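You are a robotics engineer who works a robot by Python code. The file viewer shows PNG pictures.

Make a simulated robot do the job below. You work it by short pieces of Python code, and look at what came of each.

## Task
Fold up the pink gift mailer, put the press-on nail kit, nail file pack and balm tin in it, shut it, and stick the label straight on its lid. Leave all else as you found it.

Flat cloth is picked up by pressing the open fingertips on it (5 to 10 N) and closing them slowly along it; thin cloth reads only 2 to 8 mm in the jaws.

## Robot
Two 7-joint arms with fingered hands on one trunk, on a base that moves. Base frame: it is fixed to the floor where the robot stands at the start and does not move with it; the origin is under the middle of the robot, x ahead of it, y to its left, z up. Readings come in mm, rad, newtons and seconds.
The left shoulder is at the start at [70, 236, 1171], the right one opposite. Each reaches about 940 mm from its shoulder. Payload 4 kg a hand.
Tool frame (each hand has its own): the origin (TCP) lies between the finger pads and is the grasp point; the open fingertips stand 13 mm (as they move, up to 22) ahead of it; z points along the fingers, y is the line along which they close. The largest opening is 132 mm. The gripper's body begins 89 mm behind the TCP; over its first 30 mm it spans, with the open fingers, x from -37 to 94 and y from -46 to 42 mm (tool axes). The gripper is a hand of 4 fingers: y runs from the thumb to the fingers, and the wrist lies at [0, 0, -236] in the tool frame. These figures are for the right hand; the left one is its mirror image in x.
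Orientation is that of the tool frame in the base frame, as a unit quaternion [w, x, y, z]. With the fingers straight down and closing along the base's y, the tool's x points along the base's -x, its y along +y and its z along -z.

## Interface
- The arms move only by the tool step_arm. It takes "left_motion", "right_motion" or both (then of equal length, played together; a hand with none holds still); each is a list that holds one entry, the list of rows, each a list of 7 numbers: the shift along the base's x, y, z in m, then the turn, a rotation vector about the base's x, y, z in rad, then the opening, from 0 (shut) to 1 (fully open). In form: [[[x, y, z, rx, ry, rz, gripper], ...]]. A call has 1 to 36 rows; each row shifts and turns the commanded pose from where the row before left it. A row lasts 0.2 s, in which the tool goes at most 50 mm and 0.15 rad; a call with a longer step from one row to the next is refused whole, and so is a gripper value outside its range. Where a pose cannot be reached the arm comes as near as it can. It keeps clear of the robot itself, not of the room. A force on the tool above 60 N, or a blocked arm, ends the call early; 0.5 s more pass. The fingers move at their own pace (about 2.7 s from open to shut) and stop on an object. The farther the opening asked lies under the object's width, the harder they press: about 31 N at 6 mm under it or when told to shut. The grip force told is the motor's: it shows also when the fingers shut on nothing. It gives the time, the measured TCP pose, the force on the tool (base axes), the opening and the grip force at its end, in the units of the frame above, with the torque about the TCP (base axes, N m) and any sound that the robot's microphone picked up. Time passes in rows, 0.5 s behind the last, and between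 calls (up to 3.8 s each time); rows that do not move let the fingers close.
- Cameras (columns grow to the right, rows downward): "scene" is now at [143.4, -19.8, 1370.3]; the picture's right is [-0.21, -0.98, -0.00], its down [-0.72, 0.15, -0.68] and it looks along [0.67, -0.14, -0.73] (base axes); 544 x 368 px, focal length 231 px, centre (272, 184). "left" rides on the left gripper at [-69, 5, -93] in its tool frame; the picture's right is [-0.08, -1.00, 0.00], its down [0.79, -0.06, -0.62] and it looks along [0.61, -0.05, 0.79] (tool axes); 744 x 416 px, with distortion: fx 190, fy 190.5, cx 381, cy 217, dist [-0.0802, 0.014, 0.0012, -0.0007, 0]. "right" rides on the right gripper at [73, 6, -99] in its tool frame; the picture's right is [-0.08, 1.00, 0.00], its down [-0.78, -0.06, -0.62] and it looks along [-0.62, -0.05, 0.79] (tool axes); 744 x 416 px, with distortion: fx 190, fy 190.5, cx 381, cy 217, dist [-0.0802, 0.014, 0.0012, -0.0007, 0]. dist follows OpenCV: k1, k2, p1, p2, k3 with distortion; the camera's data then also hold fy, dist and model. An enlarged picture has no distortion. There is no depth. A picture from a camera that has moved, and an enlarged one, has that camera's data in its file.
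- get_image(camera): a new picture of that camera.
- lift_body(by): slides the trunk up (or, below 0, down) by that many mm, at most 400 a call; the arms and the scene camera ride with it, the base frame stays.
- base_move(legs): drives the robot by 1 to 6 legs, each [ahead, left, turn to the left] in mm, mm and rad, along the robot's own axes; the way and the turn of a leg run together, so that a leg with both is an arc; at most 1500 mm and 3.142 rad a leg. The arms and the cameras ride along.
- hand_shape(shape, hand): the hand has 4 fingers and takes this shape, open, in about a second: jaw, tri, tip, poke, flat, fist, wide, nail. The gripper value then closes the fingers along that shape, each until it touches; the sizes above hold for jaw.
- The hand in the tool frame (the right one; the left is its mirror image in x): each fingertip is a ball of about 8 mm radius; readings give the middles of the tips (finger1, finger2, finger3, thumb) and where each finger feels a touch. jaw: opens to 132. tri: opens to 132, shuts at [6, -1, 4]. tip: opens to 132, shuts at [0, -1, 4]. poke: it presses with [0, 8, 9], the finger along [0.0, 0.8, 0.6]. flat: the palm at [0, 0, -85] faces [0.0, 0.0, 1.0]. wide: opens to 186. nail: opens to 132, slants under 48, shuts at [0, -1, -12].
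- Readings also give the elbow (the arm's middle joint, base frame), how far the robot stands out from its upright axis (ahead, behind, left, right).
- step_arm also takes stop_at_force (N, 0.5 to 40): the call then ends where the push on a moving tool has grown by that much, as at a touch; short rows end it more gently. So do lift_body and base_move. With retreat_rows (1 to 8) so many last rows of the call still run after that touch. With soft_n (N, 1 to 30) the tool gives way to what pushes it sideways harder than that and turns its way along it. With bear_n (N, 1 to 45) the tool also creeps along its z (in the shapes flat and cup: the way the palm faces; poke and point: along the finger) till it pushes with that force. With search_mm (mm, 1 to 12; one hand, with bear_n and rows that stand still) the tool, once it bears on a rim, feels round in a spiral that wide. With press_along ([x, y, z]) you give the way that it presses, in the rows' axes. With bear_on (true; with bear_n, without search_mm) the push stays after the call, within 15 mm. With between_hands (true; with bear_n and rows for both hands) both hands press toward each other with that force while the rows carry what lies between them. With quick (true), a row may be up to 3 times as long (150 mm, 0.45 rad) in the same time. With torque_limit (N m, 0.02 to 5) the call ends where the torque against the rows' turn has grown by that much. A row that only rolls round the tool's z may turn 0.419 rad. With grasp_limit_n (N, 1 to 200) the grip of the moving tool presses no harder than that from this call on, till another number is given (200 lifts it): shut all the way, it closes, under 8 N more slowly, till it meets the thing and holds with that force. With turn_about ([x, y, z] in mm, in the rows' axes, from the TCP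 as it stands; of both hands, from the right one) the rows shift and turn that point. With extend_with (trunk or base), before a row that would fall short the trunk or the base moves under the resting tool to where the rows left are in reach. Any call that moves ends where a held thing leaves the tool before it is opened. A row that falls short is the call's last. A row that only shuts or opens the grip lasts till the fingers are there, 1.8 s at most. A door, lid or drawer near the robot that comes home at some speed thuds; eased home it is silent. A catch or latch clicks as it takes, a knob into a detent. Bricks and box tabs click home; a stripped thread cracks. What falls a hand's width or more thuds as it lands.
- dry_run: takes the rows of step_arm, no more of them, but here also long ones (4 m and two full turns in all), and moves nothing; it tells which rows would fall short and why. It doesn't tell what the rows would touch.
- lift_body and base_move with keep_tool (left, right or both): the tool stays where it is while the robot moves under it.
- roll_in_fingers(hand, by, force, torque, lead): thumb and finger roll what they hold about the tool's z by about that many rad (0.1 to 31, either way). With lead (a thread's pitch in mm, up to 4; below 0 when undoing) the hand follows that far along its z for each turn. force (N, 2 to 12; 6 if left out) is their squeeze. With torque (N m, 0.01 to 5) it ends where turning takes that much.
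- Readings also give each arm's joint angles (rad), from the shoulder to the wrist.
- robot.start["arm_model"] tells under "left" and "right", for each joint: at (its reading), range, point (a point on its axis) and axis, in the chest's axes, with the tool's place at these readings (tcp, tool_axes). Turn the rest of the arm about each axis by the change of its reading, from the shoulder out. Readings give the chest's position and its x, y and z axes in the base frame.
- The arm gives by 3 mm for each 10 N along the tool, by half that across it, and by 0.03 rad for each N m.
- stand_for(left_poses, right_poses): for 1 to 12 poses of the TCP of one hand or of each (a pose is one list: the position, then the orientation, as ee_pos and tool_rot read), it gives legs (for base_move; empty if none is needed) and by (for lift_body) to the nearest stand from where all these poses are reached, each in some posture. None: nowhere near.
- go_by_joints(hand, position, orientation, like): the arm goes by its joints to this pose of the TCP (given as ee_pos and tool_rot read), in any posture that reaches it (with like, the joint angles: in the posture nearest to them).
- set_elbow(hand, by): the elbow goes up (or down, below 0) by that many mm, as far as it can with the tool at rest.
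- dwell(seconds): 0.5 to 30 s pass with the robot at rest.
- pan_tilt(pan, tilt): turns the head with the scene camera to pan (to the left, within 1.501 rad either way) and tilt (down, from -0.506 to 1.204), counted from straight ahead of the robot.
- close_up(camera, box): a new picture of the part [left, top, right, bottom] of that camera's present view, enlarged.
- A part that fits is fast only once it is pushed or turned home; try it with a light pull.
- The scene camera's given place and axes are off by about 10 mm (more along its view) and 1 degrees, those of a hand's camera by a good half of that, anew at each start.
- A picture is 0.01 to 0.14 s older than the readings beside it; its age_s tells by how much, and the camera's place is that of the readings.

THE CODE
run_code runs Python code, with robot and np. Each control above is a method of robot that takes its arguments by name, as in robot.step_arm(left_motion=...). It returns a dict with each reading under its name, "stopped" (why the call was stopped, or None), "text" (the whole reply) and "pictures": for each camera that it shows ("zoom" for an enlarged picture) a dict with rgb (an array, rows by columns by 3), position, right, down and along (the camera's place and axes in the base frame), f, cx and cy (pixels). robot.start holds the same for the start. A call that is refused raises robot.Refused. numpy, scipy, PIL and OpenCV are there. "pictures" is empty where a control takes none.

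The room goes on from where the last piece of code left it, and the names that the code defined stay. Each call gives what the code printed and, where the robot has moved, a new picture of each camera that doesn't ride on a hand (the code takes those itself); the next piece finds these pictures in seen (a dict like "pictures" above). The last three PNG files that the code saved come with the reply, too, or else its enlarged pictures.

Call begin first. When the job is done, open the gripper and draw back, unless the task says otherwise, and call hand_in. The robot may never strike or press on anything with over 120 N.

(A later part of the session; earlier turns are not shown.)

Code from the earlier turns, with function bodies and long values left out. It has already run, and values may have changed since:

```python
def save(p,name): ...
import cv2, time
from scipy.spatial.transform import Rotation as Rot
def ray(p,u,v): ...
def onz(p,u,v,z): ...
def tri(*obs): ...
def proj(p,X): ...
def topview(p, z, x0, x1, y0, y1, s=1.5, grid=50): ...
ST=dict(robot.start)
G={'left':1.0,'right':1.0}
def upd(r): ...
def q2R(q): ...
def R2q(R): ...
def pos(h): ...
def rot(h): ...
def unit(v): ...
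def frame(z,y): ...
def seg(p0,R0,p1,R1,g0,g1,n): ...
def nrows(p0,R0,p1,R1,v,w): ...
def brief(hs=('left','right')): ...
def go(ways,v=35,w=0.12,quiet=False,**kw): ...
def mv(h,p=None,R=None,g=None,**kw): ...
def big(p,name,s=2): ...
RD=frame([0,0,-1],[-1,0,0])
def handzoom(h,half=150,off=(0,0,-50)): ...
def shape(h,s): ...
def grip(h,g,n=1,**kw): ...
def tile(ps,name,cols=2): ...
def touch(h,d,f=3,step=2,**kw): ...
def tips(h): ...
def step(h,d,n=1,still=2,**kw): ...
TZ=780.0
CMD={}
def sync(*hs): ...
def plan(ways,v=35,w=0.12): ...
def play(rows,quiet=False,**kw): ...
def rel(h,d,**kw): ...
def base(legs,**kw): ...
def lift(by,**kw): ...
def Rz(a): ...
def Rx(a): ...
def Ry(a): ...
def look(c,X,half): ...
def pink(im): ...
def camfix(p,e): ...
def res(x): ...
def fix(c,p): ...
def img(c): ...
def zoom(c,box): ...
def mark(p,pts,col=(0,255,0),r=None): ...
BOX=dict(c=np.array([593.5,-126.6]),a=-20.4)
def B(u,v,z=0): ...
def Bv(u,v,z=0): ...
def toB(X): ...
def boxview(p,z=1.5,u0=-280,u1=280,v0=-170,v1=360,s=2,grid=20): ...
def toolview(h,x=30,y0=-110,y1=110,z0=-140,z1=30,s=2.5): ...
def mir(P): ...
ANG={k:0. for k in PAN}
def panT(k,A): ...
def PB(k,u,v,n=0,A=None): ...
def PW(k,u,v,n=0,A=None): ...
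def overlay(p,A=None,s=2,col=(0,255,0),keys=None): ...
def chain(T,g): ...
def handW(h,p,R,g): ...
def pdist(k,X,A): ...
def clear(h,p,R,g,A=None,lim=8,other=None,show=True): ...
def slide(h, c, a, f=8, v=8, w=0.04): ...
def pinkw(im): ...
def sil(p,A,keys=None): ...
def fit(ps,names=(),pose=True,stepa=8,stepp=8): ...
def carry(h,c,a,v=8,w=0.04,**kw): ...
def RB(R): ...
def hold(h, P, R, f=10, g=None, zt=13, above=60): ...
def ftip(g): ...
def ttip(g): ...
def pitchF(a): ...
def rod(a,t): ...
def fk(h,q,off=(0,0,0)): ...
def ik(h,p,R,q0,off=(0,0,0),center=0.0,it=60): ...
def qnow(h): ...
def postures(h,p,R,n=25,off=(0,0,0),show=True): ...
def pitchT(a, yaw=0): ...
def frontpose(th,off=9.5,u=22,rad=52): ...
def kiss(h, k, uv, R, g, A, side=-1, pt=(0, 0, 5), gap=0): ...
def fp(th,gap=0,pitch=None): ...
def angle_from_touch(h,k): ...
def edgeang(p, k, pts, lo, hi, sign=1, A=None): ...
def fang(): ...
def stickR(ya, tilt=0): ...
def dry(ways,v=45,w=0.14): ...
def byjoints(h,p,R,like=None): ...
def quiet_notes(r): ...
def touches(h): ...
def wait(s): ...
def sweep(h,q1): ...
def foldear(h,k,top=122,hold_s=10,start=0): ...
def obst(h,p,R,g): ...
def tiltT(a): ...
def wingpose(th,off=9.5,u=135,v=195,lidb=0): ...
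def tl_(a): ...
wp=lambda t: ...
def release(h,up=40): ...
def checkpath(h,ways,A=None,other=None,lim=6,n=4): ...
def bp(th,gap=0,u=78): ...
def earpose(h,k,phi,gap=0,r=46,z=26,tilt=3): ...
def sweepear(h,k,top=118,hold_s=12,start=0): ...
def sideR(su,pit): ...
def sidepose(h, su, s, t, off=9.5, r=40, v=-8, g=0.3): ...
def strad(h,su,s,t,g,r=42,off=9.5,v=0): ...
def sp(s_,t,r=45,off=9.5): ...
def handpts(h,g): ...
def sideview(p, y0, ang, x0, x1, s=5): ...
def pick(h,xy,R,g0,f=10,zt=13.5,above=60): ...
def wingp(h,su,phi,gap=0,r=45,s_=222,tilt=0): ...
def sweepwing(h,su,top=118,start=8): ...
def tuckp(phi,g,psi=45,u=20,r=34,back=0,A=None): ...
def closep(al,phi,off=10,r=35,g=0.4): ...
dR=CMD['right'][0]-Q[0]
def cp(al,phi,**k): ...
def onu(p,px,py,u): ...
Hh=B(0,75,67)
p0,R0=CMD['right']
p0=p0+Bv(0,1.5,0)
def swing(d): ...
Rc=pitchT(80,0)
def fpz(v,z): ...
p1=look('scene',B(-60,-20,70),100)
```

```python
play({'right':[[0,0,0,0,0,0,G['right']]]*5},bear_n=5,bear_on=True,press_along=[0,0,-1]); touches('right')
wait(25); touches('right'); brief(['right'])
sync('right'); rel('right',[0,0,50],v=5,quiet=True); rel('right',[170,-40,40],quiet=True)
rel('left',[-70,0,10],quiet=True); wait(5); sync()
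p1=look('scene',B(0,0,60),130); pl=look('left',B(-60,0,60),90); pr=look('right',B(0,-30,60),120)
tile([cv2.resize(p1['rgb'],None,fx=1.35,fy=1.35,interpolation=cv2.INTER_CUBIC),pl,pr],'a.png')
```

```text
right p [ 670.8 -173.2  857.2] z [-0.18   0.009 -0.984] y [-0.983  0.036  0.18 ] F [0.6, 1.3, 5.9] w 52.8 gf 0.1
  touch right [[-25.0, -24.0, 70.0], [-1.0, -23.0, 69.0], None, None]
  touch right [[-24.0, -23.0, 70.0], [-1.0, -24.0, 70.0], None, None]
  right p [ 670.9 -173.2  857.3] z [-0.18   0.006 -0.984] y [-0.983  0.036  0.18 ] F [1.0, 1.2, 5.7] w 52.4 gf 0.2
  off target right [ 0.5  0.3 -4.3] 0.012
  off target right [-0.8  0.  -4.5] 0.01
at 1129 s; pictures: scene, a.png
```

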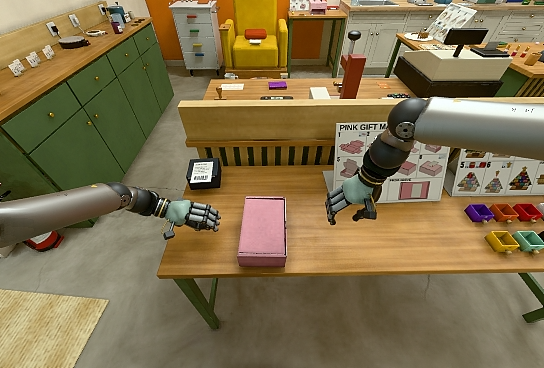

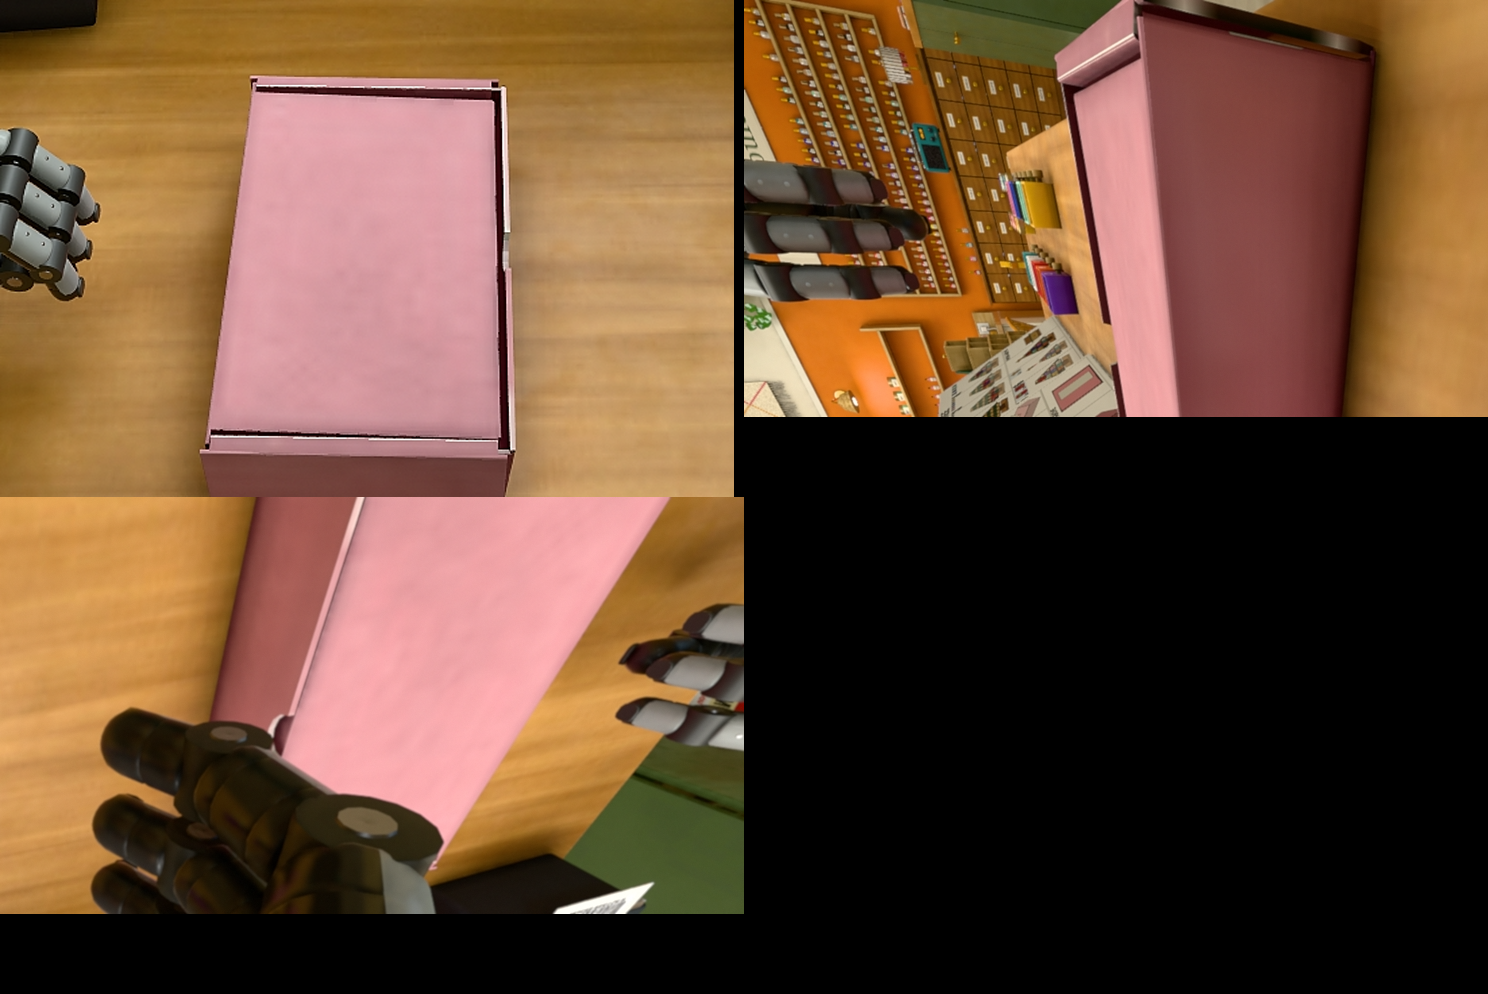

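```python
ANG.update(back=87,lid=94.5,tuck=88,wR=93,wL=93)
ps=look('scene',B(0,0,40),130); fit([ps])
zs=look('scene',[362,75,845],75)
w=[([400,-230,900],Rx(-0)@frame([0.5,0.5,-0.5],[0,0,1]),0.6),([400,-110,905],frame([0,0.9,-0.45],[0,0,1]),0.8)]
dry({'left':w}); go({'left':w})
zl=look('left',[362,75,845],75)
big(zs,'a.png',1.6); big(zl,'b.png',1.4); print(zs['position'],zl['position'])
```

```text
fit [ 609.97  -170.715] 87.49 {}
dry: 12 ['every row is in reach']
  left p [ 398.7 -109.4  903. ] z [ 0.002  0.894 -0.449] y [-0.001  0.449  0.894] F [-1.1, 0.7, 0.0] w 64.4 gf 0.1
[ 631.599 -598.542 1469.958] [ 478.378 -206.143  953.763]
at 1132 s; pictures: scene, a.png, b.png
```

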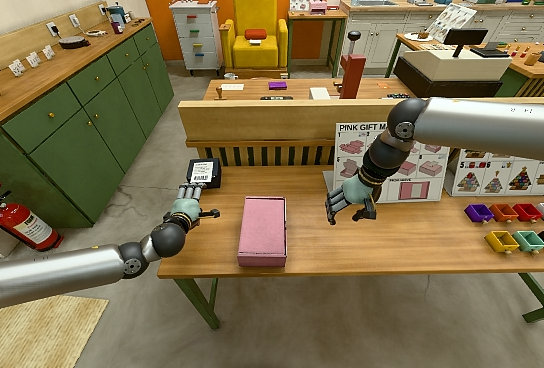

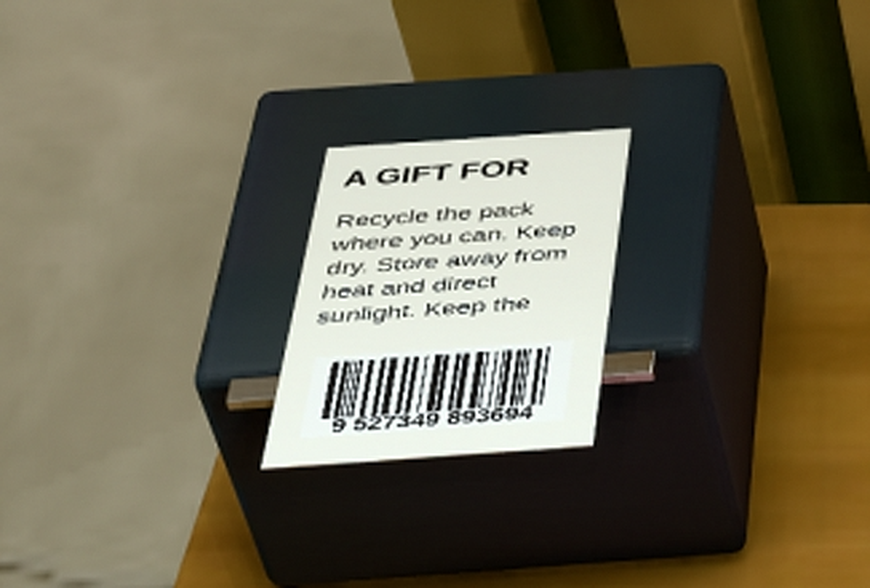

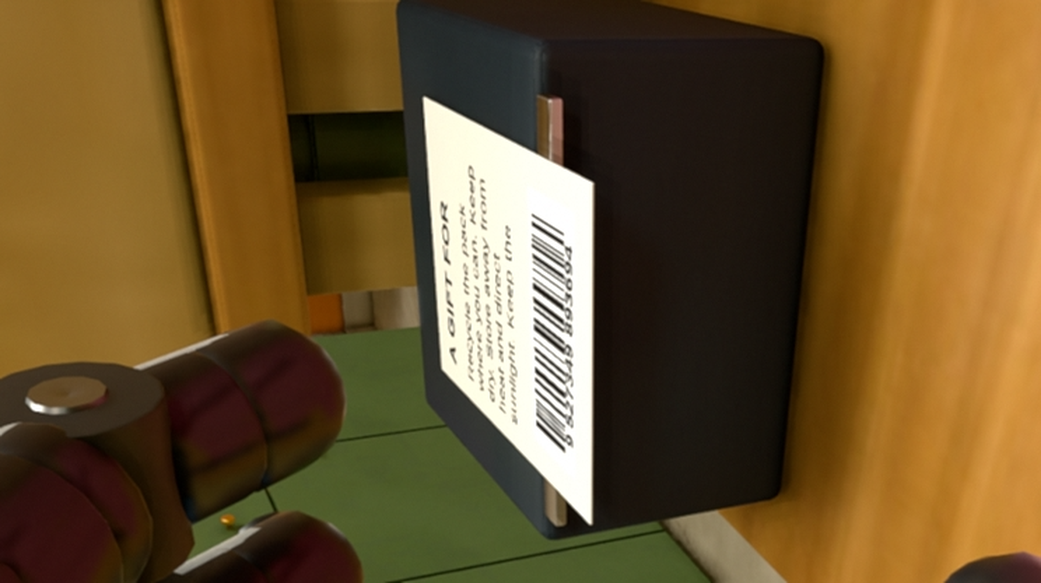

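```python
def T2(a,b): return tri((zs,(a[0]+.5)/1.6-.5,(a[1]+.5)/1.6-.5),(zl,(b[0]+.5)/1.4-.5,(b[1]+.5)/1.4-.5))
LC={}
for nm,a,b in [('TL',(328,148),(443,369)),('TR',(631,128),(423,96)),('BR',(594,445),(594,183)),('BL',(260,469),(592,524)),('barR',(655,372),(557,96)),('barL',(227,401),(558,524)),('footR',(745,550),(820,42))]:
    LC[nm],e=T2(a,b); print(nm,LC[nm].round(1),e)
for a,b in (('TL','TR'),('BL','BR'),('BL','TL'),('BR','TR')):
    d=LC[b]-LC[a]; print(a,b,np.linalg.norm(d).round(1),np.degrees(np.arctan2(d[1],d[0])).round(1))
```

```text
TL [326.3 122.  855.5] [0.1, 0.1]
TR [401.5 127.6 856.1] [0.4, 0.4]
BR [411.1  14.6 855.8] [0.3, 0.3]
BL [335.5   9.6 854.9] [0.6, 0.6]
barR [420.5  42.  852.7] [0.2, 0.2]
barL [321.7  33.5 853.6] [0.4, 0.4]
footR [430.2  45.  787.6] [0.8, 0.8]
TL TR 75.3 4.3
BL BR 75.8 3.8
BL TL 112.8 94.6
BR TR 113.4 94.9
at 1132 s; pictures: none, as the robot has not moved
```

```python
mv('left',[380,-130,905],quiet=True)
shape('right','wide'); grip('right',0.9,2); sync('right')
Rb_=pitchT(90,0)
w=[(B(0,0,130),Rb_),(B(0,0,62),Rb_)]
old=dict(BOX); BOX.update(c=np.array([570.,-150.]),a=0); e=(B(0,0,62),pitchT(90,0)); BOX.update(old)
if dry({'right':w+[e]}):
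    go({'right':w[:1]},quiet=True); rel('right',w[0][0]-pos('right'),quiet=True); rel('right',[0,0,-68],v=10,stop_at_force=3)
    grip('right',0,3,grasp_limit_n=6); touches('right')
    carry('right',[570,-150],0,v=5,w=0.04); touches('right')
    grip('right',0.9,3); rel('right',[0,0,60],v=15,quiet=True)
    mv('right',[820,-200,950],RD,quiet=True); shape('right','jaw'); grip('right',0.03,3)
    ps=look('scene',B(0,0,40),130); fit([ps]); tile([overlay(ps,s=1.4,keys=['lid','front','sL','sR']),cv2.resize(ps['rgb'],None,fx=1.4,fy=1.4)],'a.png')
```

```text
right wide [[22.9, 100.0, -10.6], [-0.1, 100.0, -10.8], [-22.7, 100.1, -11.7], [0.2, -98.3, -11.5]] 155.1 [ 839.  -213.3  944.3]
right grip 0.9 [[23.1, 91.9, -5.0], [0.5, 91.3, -5.4], [-22.7, 92.4, -6.3], [-0.1, -93.8, -8.3]] w 167.4 gf 0.1
dry: 19 ['every row is in reach']
  right p [ 608.  -170.   840.3] z [ 0.001 -0.001 -1.   ] y [-0.999  0.048 -0.001] F [0.5, 0.0, 0.0] w 168.4 gf 0.1
right grip 0 [[22.6, 76.6, 3.7], [0.2, 77.4, 4.5], [-22.1, 76.2, 4.1], [-0.4, -80.7, 0.8]] w 137.2 gf 5.6
  touch right [[-22.0, 68.0, 70.0], [1.0, 68.0, 70.0], [24.0, 68.0, 70.0], [0.0, -72.0, 58.0]]
  right p [ 572.6 -146.4  842.2] z [-0.002 -0.002 -1.   ] y [-0.01   1.    -0.002] F [-0.2, 0.7, 4.3] w 135.7 gf 5.9
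  touch right [[-20.0, 70.0, 70.0], [2.0, 70.0, 70.0], [25.0, 71.0, 70.0], [2.0, -70.0, 60.0]]
right grip 0.9 [[23.4, 90.9, -5.8], [0.0, 92.0, -6.3], [-23.1, 91.8, -6.0], [-0.2, -93.5, -7.5]] w 167.0 gf 0.2
right jaw [[22.4, 74.9, 4.9], [0.0, 75.0, 5.7], [-22.5, 75.3, 5.3], [0.4, -77.8, 2.8]] 132.0 [ 820.5 -201.   952. ]
right grip 0.03 [[23.1, 6.7, 3.9], [0.5, 7.5, 4.8], [-23.0, 7.6, 4.2], [-0.1, -8.8, 1.1]] w 4.8 gf 0.1
fit [ 573.506 -154.821] 2.76 {}
at 1167 s; pictures: scene, a.png
```

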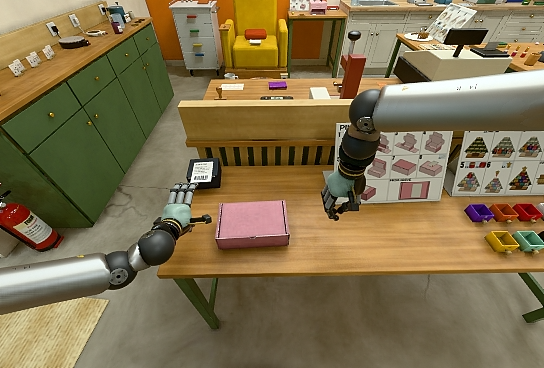

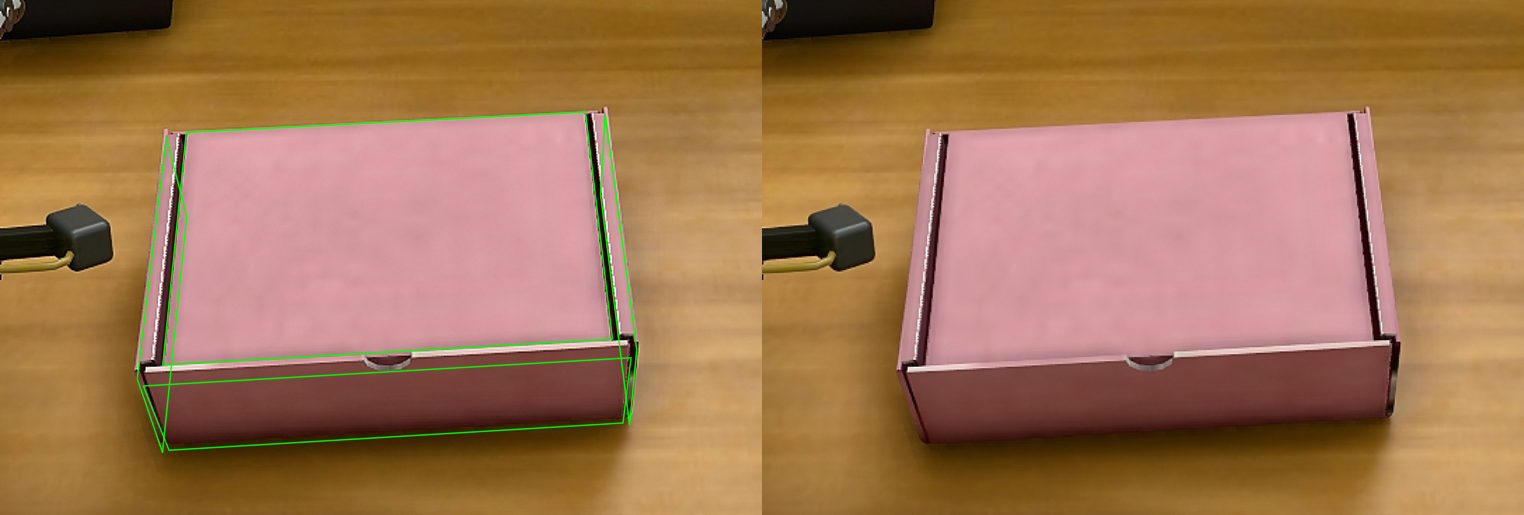

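```python
sync('right')
mv('right',B(20,-10,150),RB(RD),0.6,quiet=True); grip('right',1.0,2)
pr=look('right',B(0,0,70),110)
grip('right',0.03,3)
Rt_=stickR(-90); hz=[]
mv('right',B(20,45,110),Rt_,quiet=True)
for v in (45,-35):
    mv('right',B(20,v,96),Rt_,quiet=True); touch('right',[0,0,-20],2.0,quiet=True); step('right',[0,0,-1.5],still=3,quiet=True); touches('right'); print(ST['right_force']); rel('right',[0,0,15],quiet=True)
mv('right',B(20,0,130),quiet=True); mv('right',[820,-200,950],RD,quiet=True); wait(0.5); sync('right')
ps=look('scene',B(0,0,60),110)
tile([boxview(pr,70,-130,130,-90,90,2.8,20),boxview(ps,70,-130,130,-90,90,2.8,20)],'a.png')
```

```text
off target right [ 2.636 -0.453 -4.   ] 0.006
right grip 1.0 [[22.6, 74.1, 5.2], [-0.3, 74.1, 5.0], [-23.1, 74.0, 4.9], [0.4, -76.6, 4.6]] w 131.9 gf 0.1
right grip 0.03 [[23.4, 10.1, 4.6], [-0.2, 9.1, 5.5], [-22.8, 10.1, 4.9], [0.0, -12.0, 2.7]] w 4.9 gf 0.1
  ! stopped in row 6 (right hand): the force on the tool changed by as much as was asked; the commanded pose now lies on the row's line, as far along as the tool got
  STOPPED
  touch right [None, None, None, [18.0, 59.0, 69.0]]
[-0.1, 0.0, 2.8]
  ! stopped in row 10 (right hand): the force on the tool changed by as much as was asked; the commanded pose now lies on the row's line, as far along as the tool got
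  STOPPED
  touch right [None, None, None, [21.0, -23.0, 68.0]]
[0.6, -0.3, 1.4]
at 1195 s; pictures: scene, a.png
```

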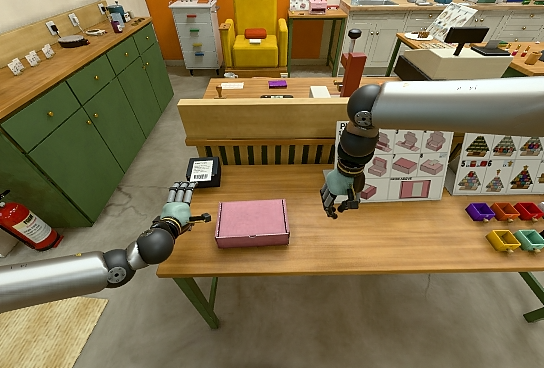

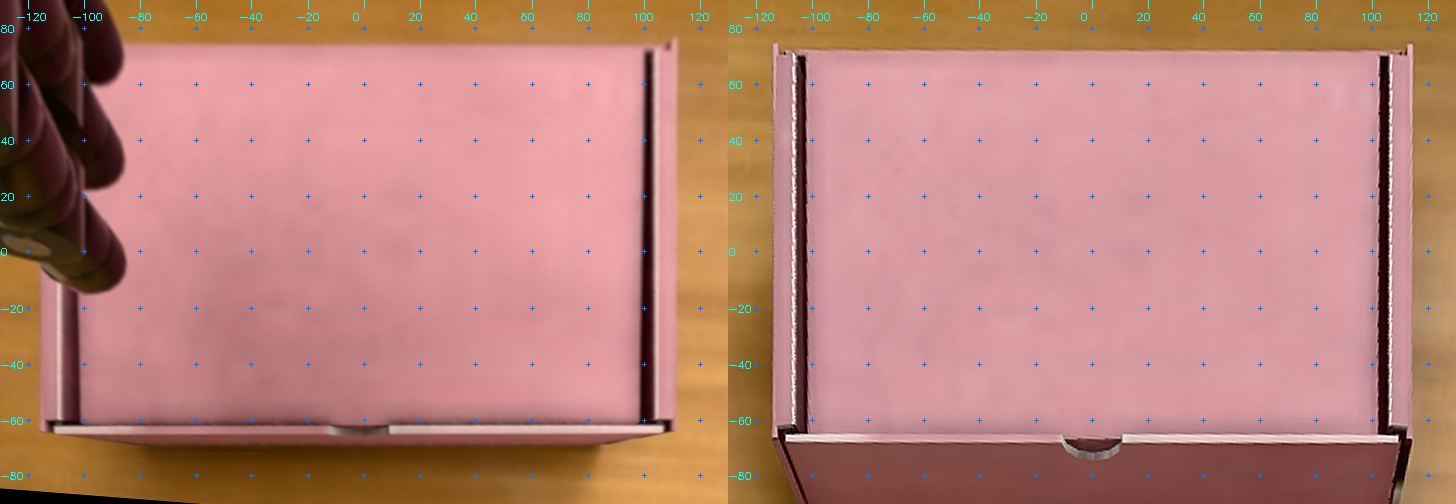

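```python
la=np.radians(94.6); dL=np.array([np.cos(la),np.sin(la),0]); RL=frame(dL,[0,0,1])
Lf=(LC['BL']+LC['BR'])/2; Lf[2]=855.4
PL=Lf+dL*12-RL@np.array([0,-1.5,4]); sync('left')
w=[(PL-dL*70+[0,0,10],RL,0.25),(PL-dL*35,RL,0.25)]
old=None
def labp(tilt,z=0,v=4.5,u=20):
    # hand pose with the label's far edge on the lid, tilted up toward the hand
    R=pitchT(tilt,0); far=B(u,v+56.5,69+z)
    return far-R[:,2]*(113-12)-R@np.array([0,-1.5,4]),R
print(clear('left',*labp(15),0.0,lim=10,show=False),clear('left',*labp(15),0.15,lim=10,show=False))
if dry({'left':w+[(PL,RL),(PL-dL*120+[0,0,60],RL),labp(15,30),labp(15)]}):
    go({'left':w},v=20,quiet=True); grip('left',0.25,2); rel('left',w[-1][0]-pos('left'),quiet=True)
    rel('left',dL*35,v=6,stop_at_force=2.5); print(((tips('left')-Lf)@RL).round(1).tolist())
    tile([look('left',Lf+dL*15,50),look('scene',Lf+dL*30,70)],'a.png')
```

```text
{'front': ('th_m', -6), 'lid': ('th_m', 2), 'tuck': ('th_m', 2)} {'front': ('th_m', -9), 'lid': ('th_m', -3), 'tuck': ('th_m', -3)}
dry: 16 ['every row is in reach']
left grip 0.25 [[-23.0, 24.1, 5.0], [0.0, 24.2, 4.6], [23.4, 24.7, 5.3], [0.1, -26.5, 2.5]] w 33.7 gf 0.1
  left p [372.5  18.6 858. ] z [-0.082  0.997  0.004] y [ 0.003 -0.004  1.   ] F [-0.3, -0.6, -0.3] w 33.6 gf 0.0
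[[-22.8, 26.7, 11.5], [0.2, 26.8, 11.1], [23.6, 27.4, 11.7], [0.4, -23.9, 9.2]]
at 1200 s; pictures: scene, a.png
```

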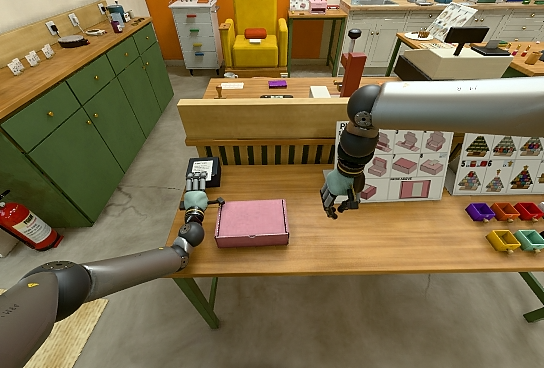

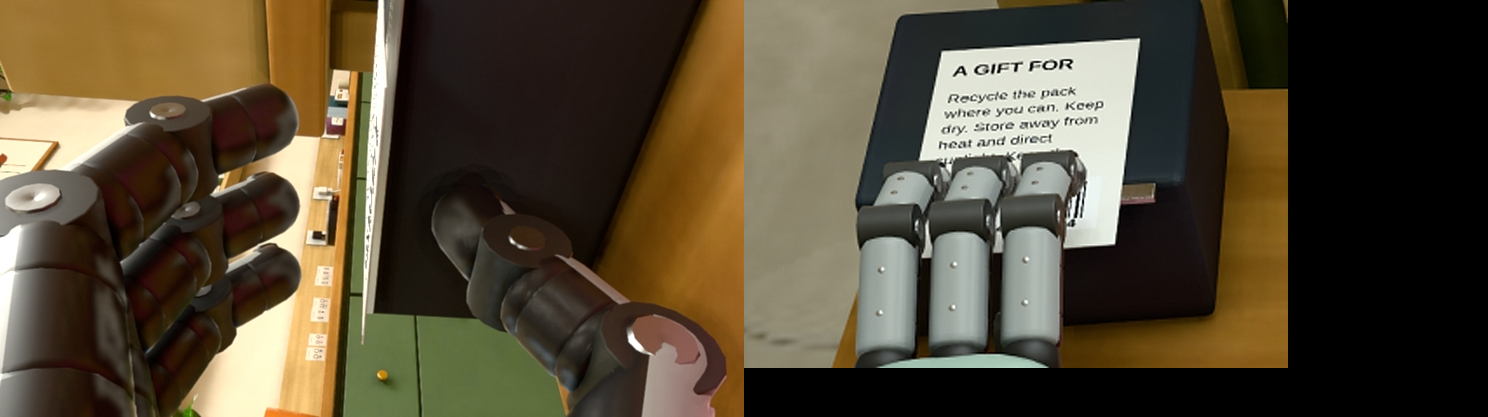

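```python
rel('left',dL*1.5+[0,0,-1],quiet=True)
grip('left',0,3,grasp_limit_n=20); print(ST.get('left_touch')); brief(['left'])
a=look('left',Lf+dL*35,70)
for i in range(3):
    r=step('left',-dL*5+[0,0,2],n=3,still=2,stop_at_force=10); print(ST.get('left_touch'))
    if r['stopped']: break
tile([a,look('left',Lf+dL*35,70),look('scene',Lf+dL*40,80)],'a.png')
```

```text
left grip 0 [[-22.3, 4.0, 4.8], [0.6, 3.7, 4.9], [22.9, 4.1, 4.9], [0.1, -7.6, 3.3]] w 0.0 gf 19.9
[[-23.3, -1.0, 4.6], [-0.1, -1.1, 5.2], [23.4, -1.6, 5.3], [0.0, -2.2, 2.7]]
  left p [372.7  21.  856.8] z [-0.083  0.997  0.001] y [-0.001 -0.001  1.   ] F [0.3, 1.2, 1.7] w 0.0 gf 19.9
  left p [373.7  15.4 857.8] z [-0.081  0.997  0.001] y [-0.001 -0.001  1.   ] F [-0.7, -0.9, 0.4] w 0.0 gf 20.0
[[-22.8, -1.8, 5.2], [-0.5, -1.8, 4.9], [22.4, -1.5, 5.5], [0.0, -1.7, 2.7]]
  left p [371.6  10.8 860.7] z [-0.083  0.997  0.001] y [ 0.001 -0.001  1.   ] F [-0.6, -0.8, -0.1] w 0.0 gf 20.0
[[-23.0, -1.9, 5.1], [-0.6, -2.2, 5.2], [23.6, -1.5, 5.8], [-0.1, -2.0, 4.3]]
  left p [373.1   5.1 861.6] z [-0.081  0.997  0.001] y [-0.001 -0.001  1.   ] F [-0.8, 0.4, 0.0] w 0.0 gf 20.0
[[-22.9, -2.4, 4.9], [0.6, -2.0, 5.4], [23.9, -1.7, 4.6], [-0.2, -2.3, 4.8]]
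at 1206 s; pictures: scene, a.png
```

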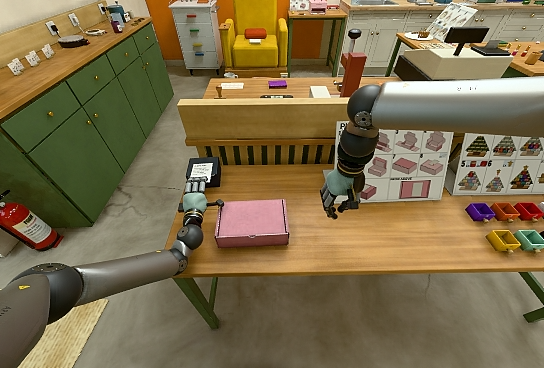

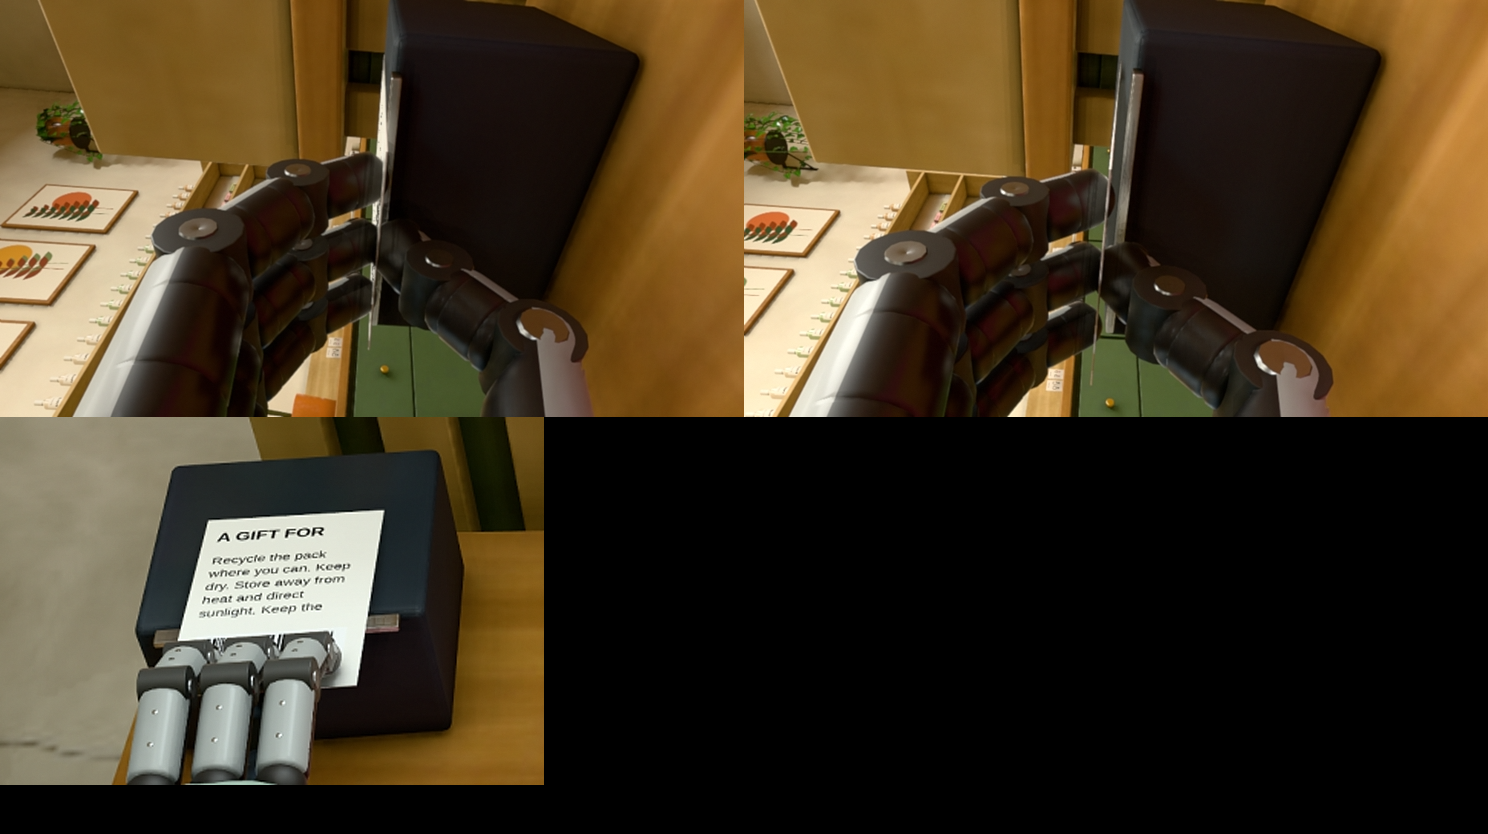

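```python
go({'left':[(CMD['left'][0]+[0,-25,45],None),(CMD['left'][0]+[10,-130,75],None)]},v=12,quiet=True)
go({'left':[([470,-200,940],pitchT(5,0)),labp(15,45)]},v=15); print(ST.get('left_touch'))
mv('right',[760,-150,930],Ry(25)@Rz(70)@RD,1.0,quiet=True); grip('right',1.0,2); wait(0.5)
Cc=pos('left')+rot('left')[:,2]*50
zs=look('scene',Cc,80); zr=look('right',Cc,75); zl=look('left',Cc,75)
tile([cv2.resize(zs['rgb'],None,fx=1.35,fy=1.35,interpolation=cv2.INTER_CUBIC),zr,zl],'a.png')
```

```text
left p [ 594.5 -195.7  923.4] z [-0.052  0.966 -0.255] y [-0.008  0.255  0.967] F [0.5, -0.2, 0.0] w 0.0 gf 19.7
[[-22.6, -1.9, 4.7], [-0.4, -1.5, 4.9], [22.6, -2.3, 5.3], [0.0, -2.0, 4.1]]
right grip 1.0 [[23.2, 74.1, 5.6], [0.3, 74.3, 5.9], [-23.8, 74.7, 5.4], [0.1, -75.6, 4.3]] w 131.5 gf 0.2
at 1218 s; pictures: scene, a.png
```

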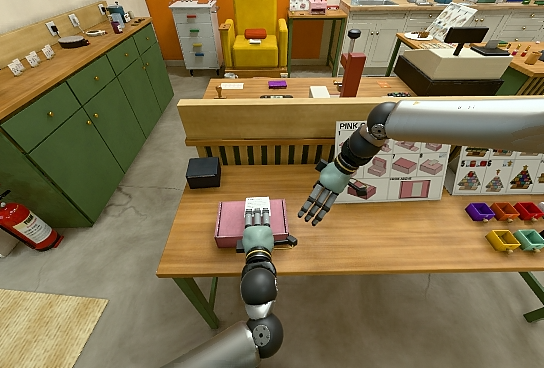

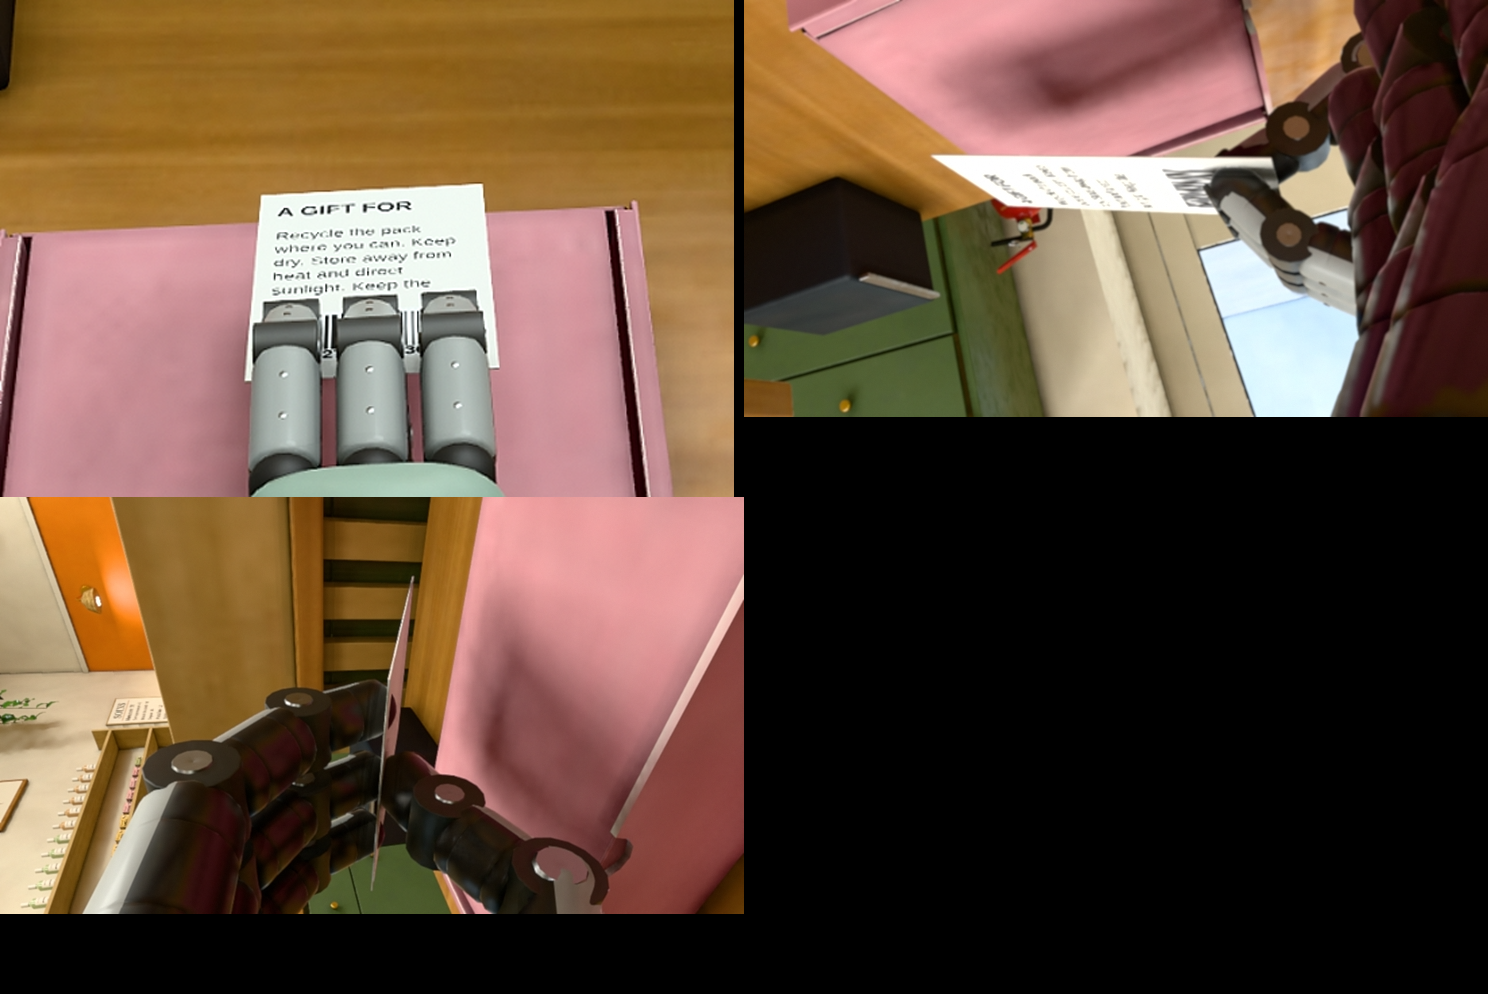

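```python
sc=lambda x,y:(zs,(x+.5)/1.35-.5,(y+.5)/1.35-.5)
K={}
K['TR']=tri(sc(483,184),(zr,931-744,155),(zl,413,576-497))
K['TL']=tri(sc(261,195),(zr,990-744,199))
K['BR']=tri(sc(499,367),(zr,1277-744,158))
K['BL']=tri(sc(245,381),(zl,371,890-497))
for k,(x,e) in K.items(): print(k,toB(x).round(1),((x-pos('left'))@rot('left')).round(1),e)
for z in (100,108): print(z,toB(onz(*sc(483,184),TZ+z)).round(1),toB(onz(*sc(261,195),TZ+z)).round(1))
```

```text
TR [ 58.9  56.4 104. ] [-38.8 -12.4 104.3] [0.1, 0.4, 0.3]
TL [-17.9  63.4  97.9] [ 37.9 -16.9 113. ] [1.3, 1.3]
BR [ 58.2 -50.9 143.9] [-37.5  -1.2  -9.7] [0.3, 0.3]
BL [-16.9 -47.2 141. ] [37.7 -3.4 -5. ] [1.2, 1.2]
100 [ 59.   59.7 100. ] [-17.6  59.8 100. ]
108 [ 58.7  52.8 108. ] [-16.8  52.9 108. ]
at 1218 s; pictures: none, as the robot has not moved
```

```python
farT=np.array([-0.5,-12.4,104.0])
def labp(tilt,z=0,v=60.5,u=20.3):
    R=pitchT(tilt,0); return B(u,v,69.3+z)-R@farT,R
def thumbgap(P,g):
    n,X,r=handW('left',P[0],P[1],g); X=toB(X); k=[i for i,a in enumerate(n) if a.startswith('th')]
    d1=np.where(X[k,1]>-65,X[k,2]-68,99)-r[k]; d2=np.hypot(X[k,1]+66,X[k,2]-72)-r[k]-1
    return round(d1.min(),1),round(d2.min(),1)
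for tilt in (10,13,15,18): print(tilt,thumbgap(labp(tilt),0),thumbgap(labp(tilt),0.08))
print('now',toB(pos('left')+rot('left')@farT), 'cmd err',pos('left')-CMD['left'][0])
mv('right',[760,-130,950],RB(RD),quiet=True); shape('right','tip'); grip('right',0.3,4); wait(0.5); sync('right')
Pp=B(20.3,52,69+14)
print(clear('right',Pp,RB(RD),0.3,other=(*labp(14),0.0),show=False))
dry({'right':[(Pp+[0,0,70],RB(RD)),(Pp,RB(RD))]})
```

```text
10 (np.float64(0.4), np.float64(-7.5)) (np.float64(-3.3), np.float64(-8.0))
13 (np.float64(6.8), np.float64(-1.1)) (np.float64(3.1), np.float64(-4.3))
15 (np.float64(11.0), np.float64(2.3)) (np.float64(7.4), np.float64(-0.0))
18 (np.float64(17.3), np.float64(8.3)) (np.float64(13.8), np.float64(5.8))
now [ 20.635  55.968 104.268] cmd err [ 0.791 -1.354  0.175]
right tip [[22.1, 100.1, -10.5], [0.3, 74.3, 5.9], [-22.9, 95.4, -5.3], [-0.2, -74.9, 3.6]] 131.7 [ 760.1 -130.7  952.6]
right grip 0.3 [[22.9, 102.7, -9.9], [0.4, 27.0, 4.6], [-23.0, 100.3, -8.9], [-0.8, -28.7, 3.0]] w 40.0 gf 0.1
{'back': ('f3_tip', 0), 'lid': ('f3_tip', 0)}
dry: 6 ['every row is in reach']
at 1225 s; pictures: scene
```

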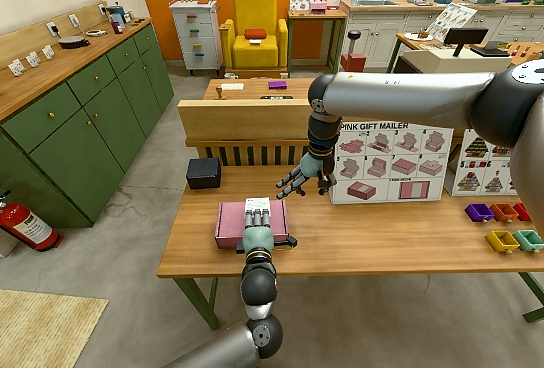

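```python
go({'left':[labp(16,20),labp(16,5)]},v=5,quiet=True); wait(0.5)
tgt=labp(16,4); e=tgt[0]-pos('left'); er=Rot.from_matrix(tgt[1]@rot('left').T).as_rotvec(); print(e,np.degrees(er))
mv('left',CMD['left'][0]+e,Rot.from_rotvec(er).as_matrix()@CMD['left'][1],v=3,quiet=True); wait(0.5)
far=pos('left')+rot('left')@farT; print('far edge',toB(far))
ps=look('scene',B(20,20,75),85); pl=look('left',far,60)
tile([boxview(ps,toB(far)[2],-120,120,-40,90,3,10),pl],'a.png')
```

```text
[ 0.317  1.62  -1.114] [-0.146 -0.271 -0.313]
far edge [21.832 60.729 74.591]
at 1228 s; pictures: scene, a.png
```

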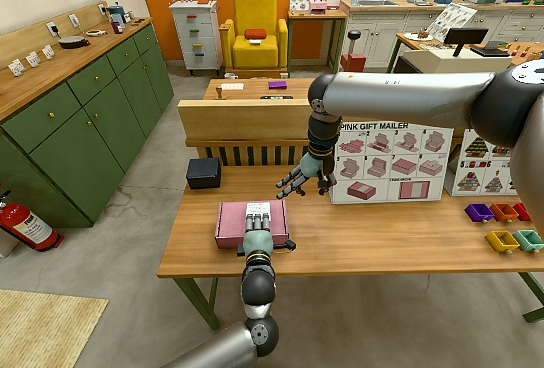

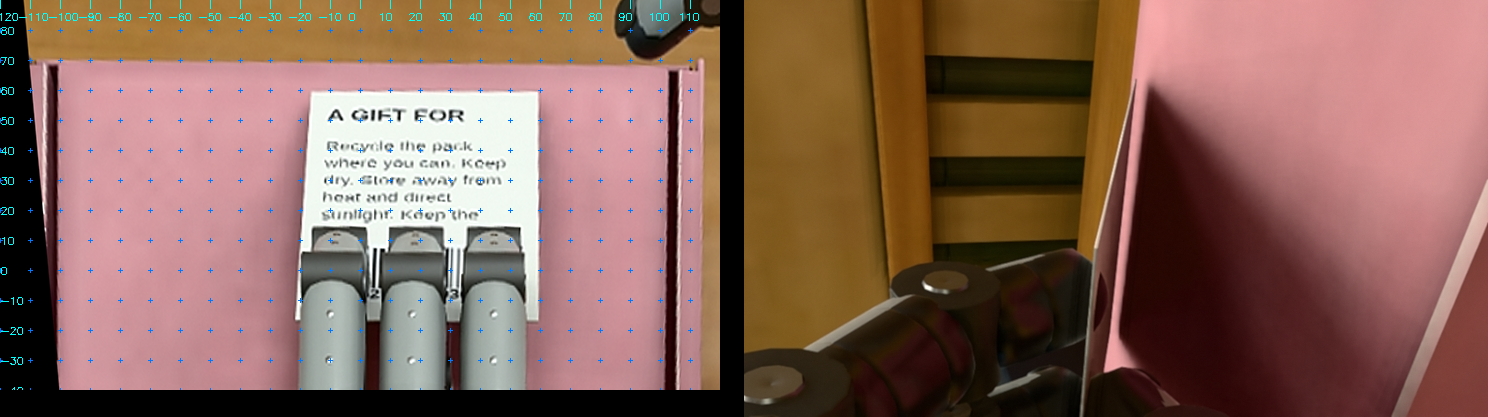

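```python
p_,R_=CMD['left']; far=pos('left')+rot('left')@farT; Rr=Rz(-0.3)
mv('left',far+Rr@(p_-far)+Bv(-1,0,-5.5),Rr@R_,v=2,quiet=True); wait(0.5); print(toB(pos('left')+rot('left')@farT),ST.get('left_touch'))
go({'right':[(Pp+[0,0,70],RB(RD)),(Pp+[0,0,22],RB(RD))]},v=20,quiet=True); wait(0.5); rel('right',Pp+[0,2,22]-pos('right'),quiet=True)
touch('right',[0,0,-22],2.0,step=1.5); touches('right')
play({'right':[[0,0,0,0,0,0,G['right']]]*4},bear_n=4,bear_on=True,press_along=[0,0,-1]); touches('right'); print(ST.get('left_touch'),ST['left_force'])
tile([cv2.resize(look('scene',B(20,20,75),85)['rgb'],None,fx=1.35,fy=1.35),look('left',B(20,20,80),60)],'a.png')
```

```text
[19.057 60.91  68.311] [[-23.2, -1.8, 4.6], [0.7, -2.0, 5.0], [22.9, -2.5, 4.8], [0.0, -2.1, 3.5]]
  ! stopped in row 10 (right hand): the force on the tool changed by as much as was asked; the commanded pose now lies on the row's line, as far along as the tool got
  STOPPED
  right p [ 593.9 -101.2  870.3] z [-0.001  0.001 -1.   ] y [-0.999 -0.054  0.001] F [0.1, 0.6, 1.4] w 40.1 gf 0.0
  touch right [None, [-4.0, 48.0, 76.0], None, None]
  right p [ 592.6 -100.   871. ] z [-0.004  0.001 -1.   ] y [-0.999 -0.054  0.004] F [-0.4, 0.7, 4.1] w 39.6 gf 0.1
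  touch right [None, [-6.0, 49.0, 76.0], None, [53.0, 48.0, 77.0]]
[[-23.5, -1.7, 4.5], [0.2, -1.9, 4.3], [22.5, -2.1, 5.2], [0.2, -2.8, 4.1]] [-0.3, -0.9, -0.6]
at 1238 s; pictures: scene, a.png
```

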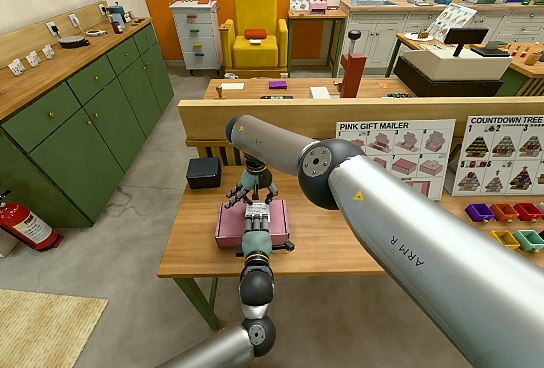

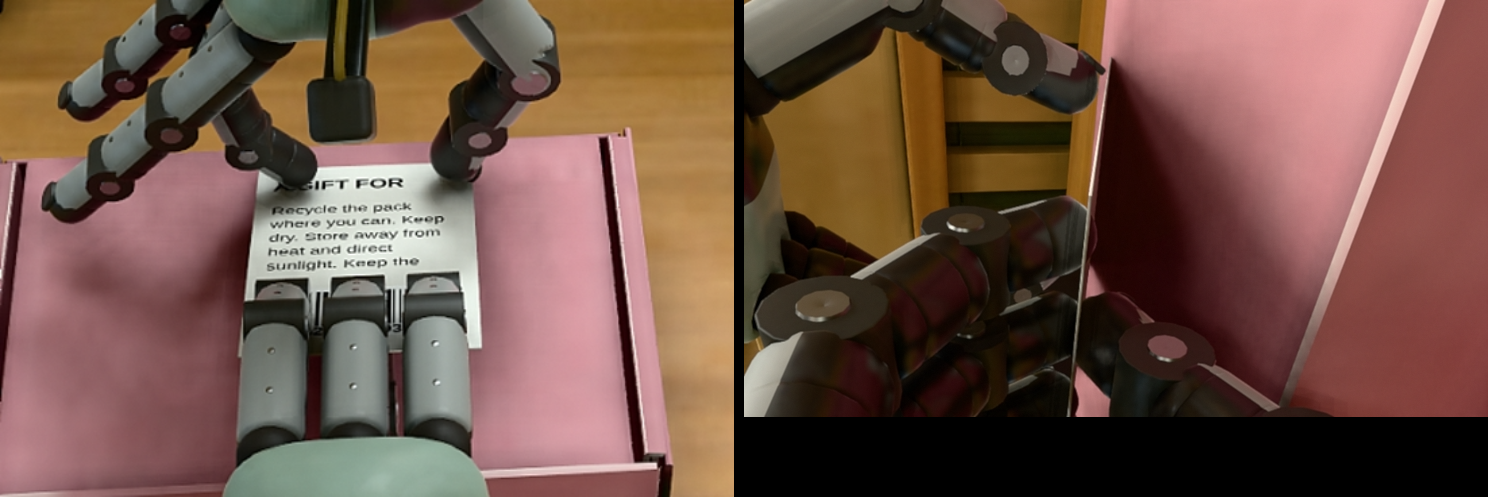

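```python
grip('left',0.09,3); print(ST.get('left_touch'))
a=look('left',B(20,0,85),60)
step('left',Bv(0,-10,0),n=5,still=1,quiet=True); print(ST.get('left_touch'))
step('left',Bv(0,-12,-1),n=6,still=1,quiet=True); print(ST.get('left_touch'))
b=look('left',B(20,0,85),60)
step('left',Bv(0,-18,-2),n=6,still=1,quiet=True); print(ST.get('left_touch')); touches('right')
step('left',Bv(0,-25,10),n=3,still=2,quiet=True)
tile([a,b,look('left',B(20,0,75),60),cv2.resize(look('scene',B(20,10,75),85)['rgb'],None,fx=1.13,fy=1.13)],'a.png')
```

```text
left grip 0.09 [[-22.7, 14.2, 6.1], [-0.4, 14.7, 5.2], [23.6, 13.0, 5.1], [-0.2, -17.0, 4.0]] w 13.3 gf 0.1
[None, None, None, [-0.1, -9.4, 3.7]]
[None, None, None, [0.5, -8.9, 3.3]]
[None, None, None, [-1.4, -19.1, 14.2]]
None
  touch right [None, [-6.0, 59.0, 71.0], None, [53.0, 60.0, 71.0]]
at 1247 s; pictures: scene, a.png
```

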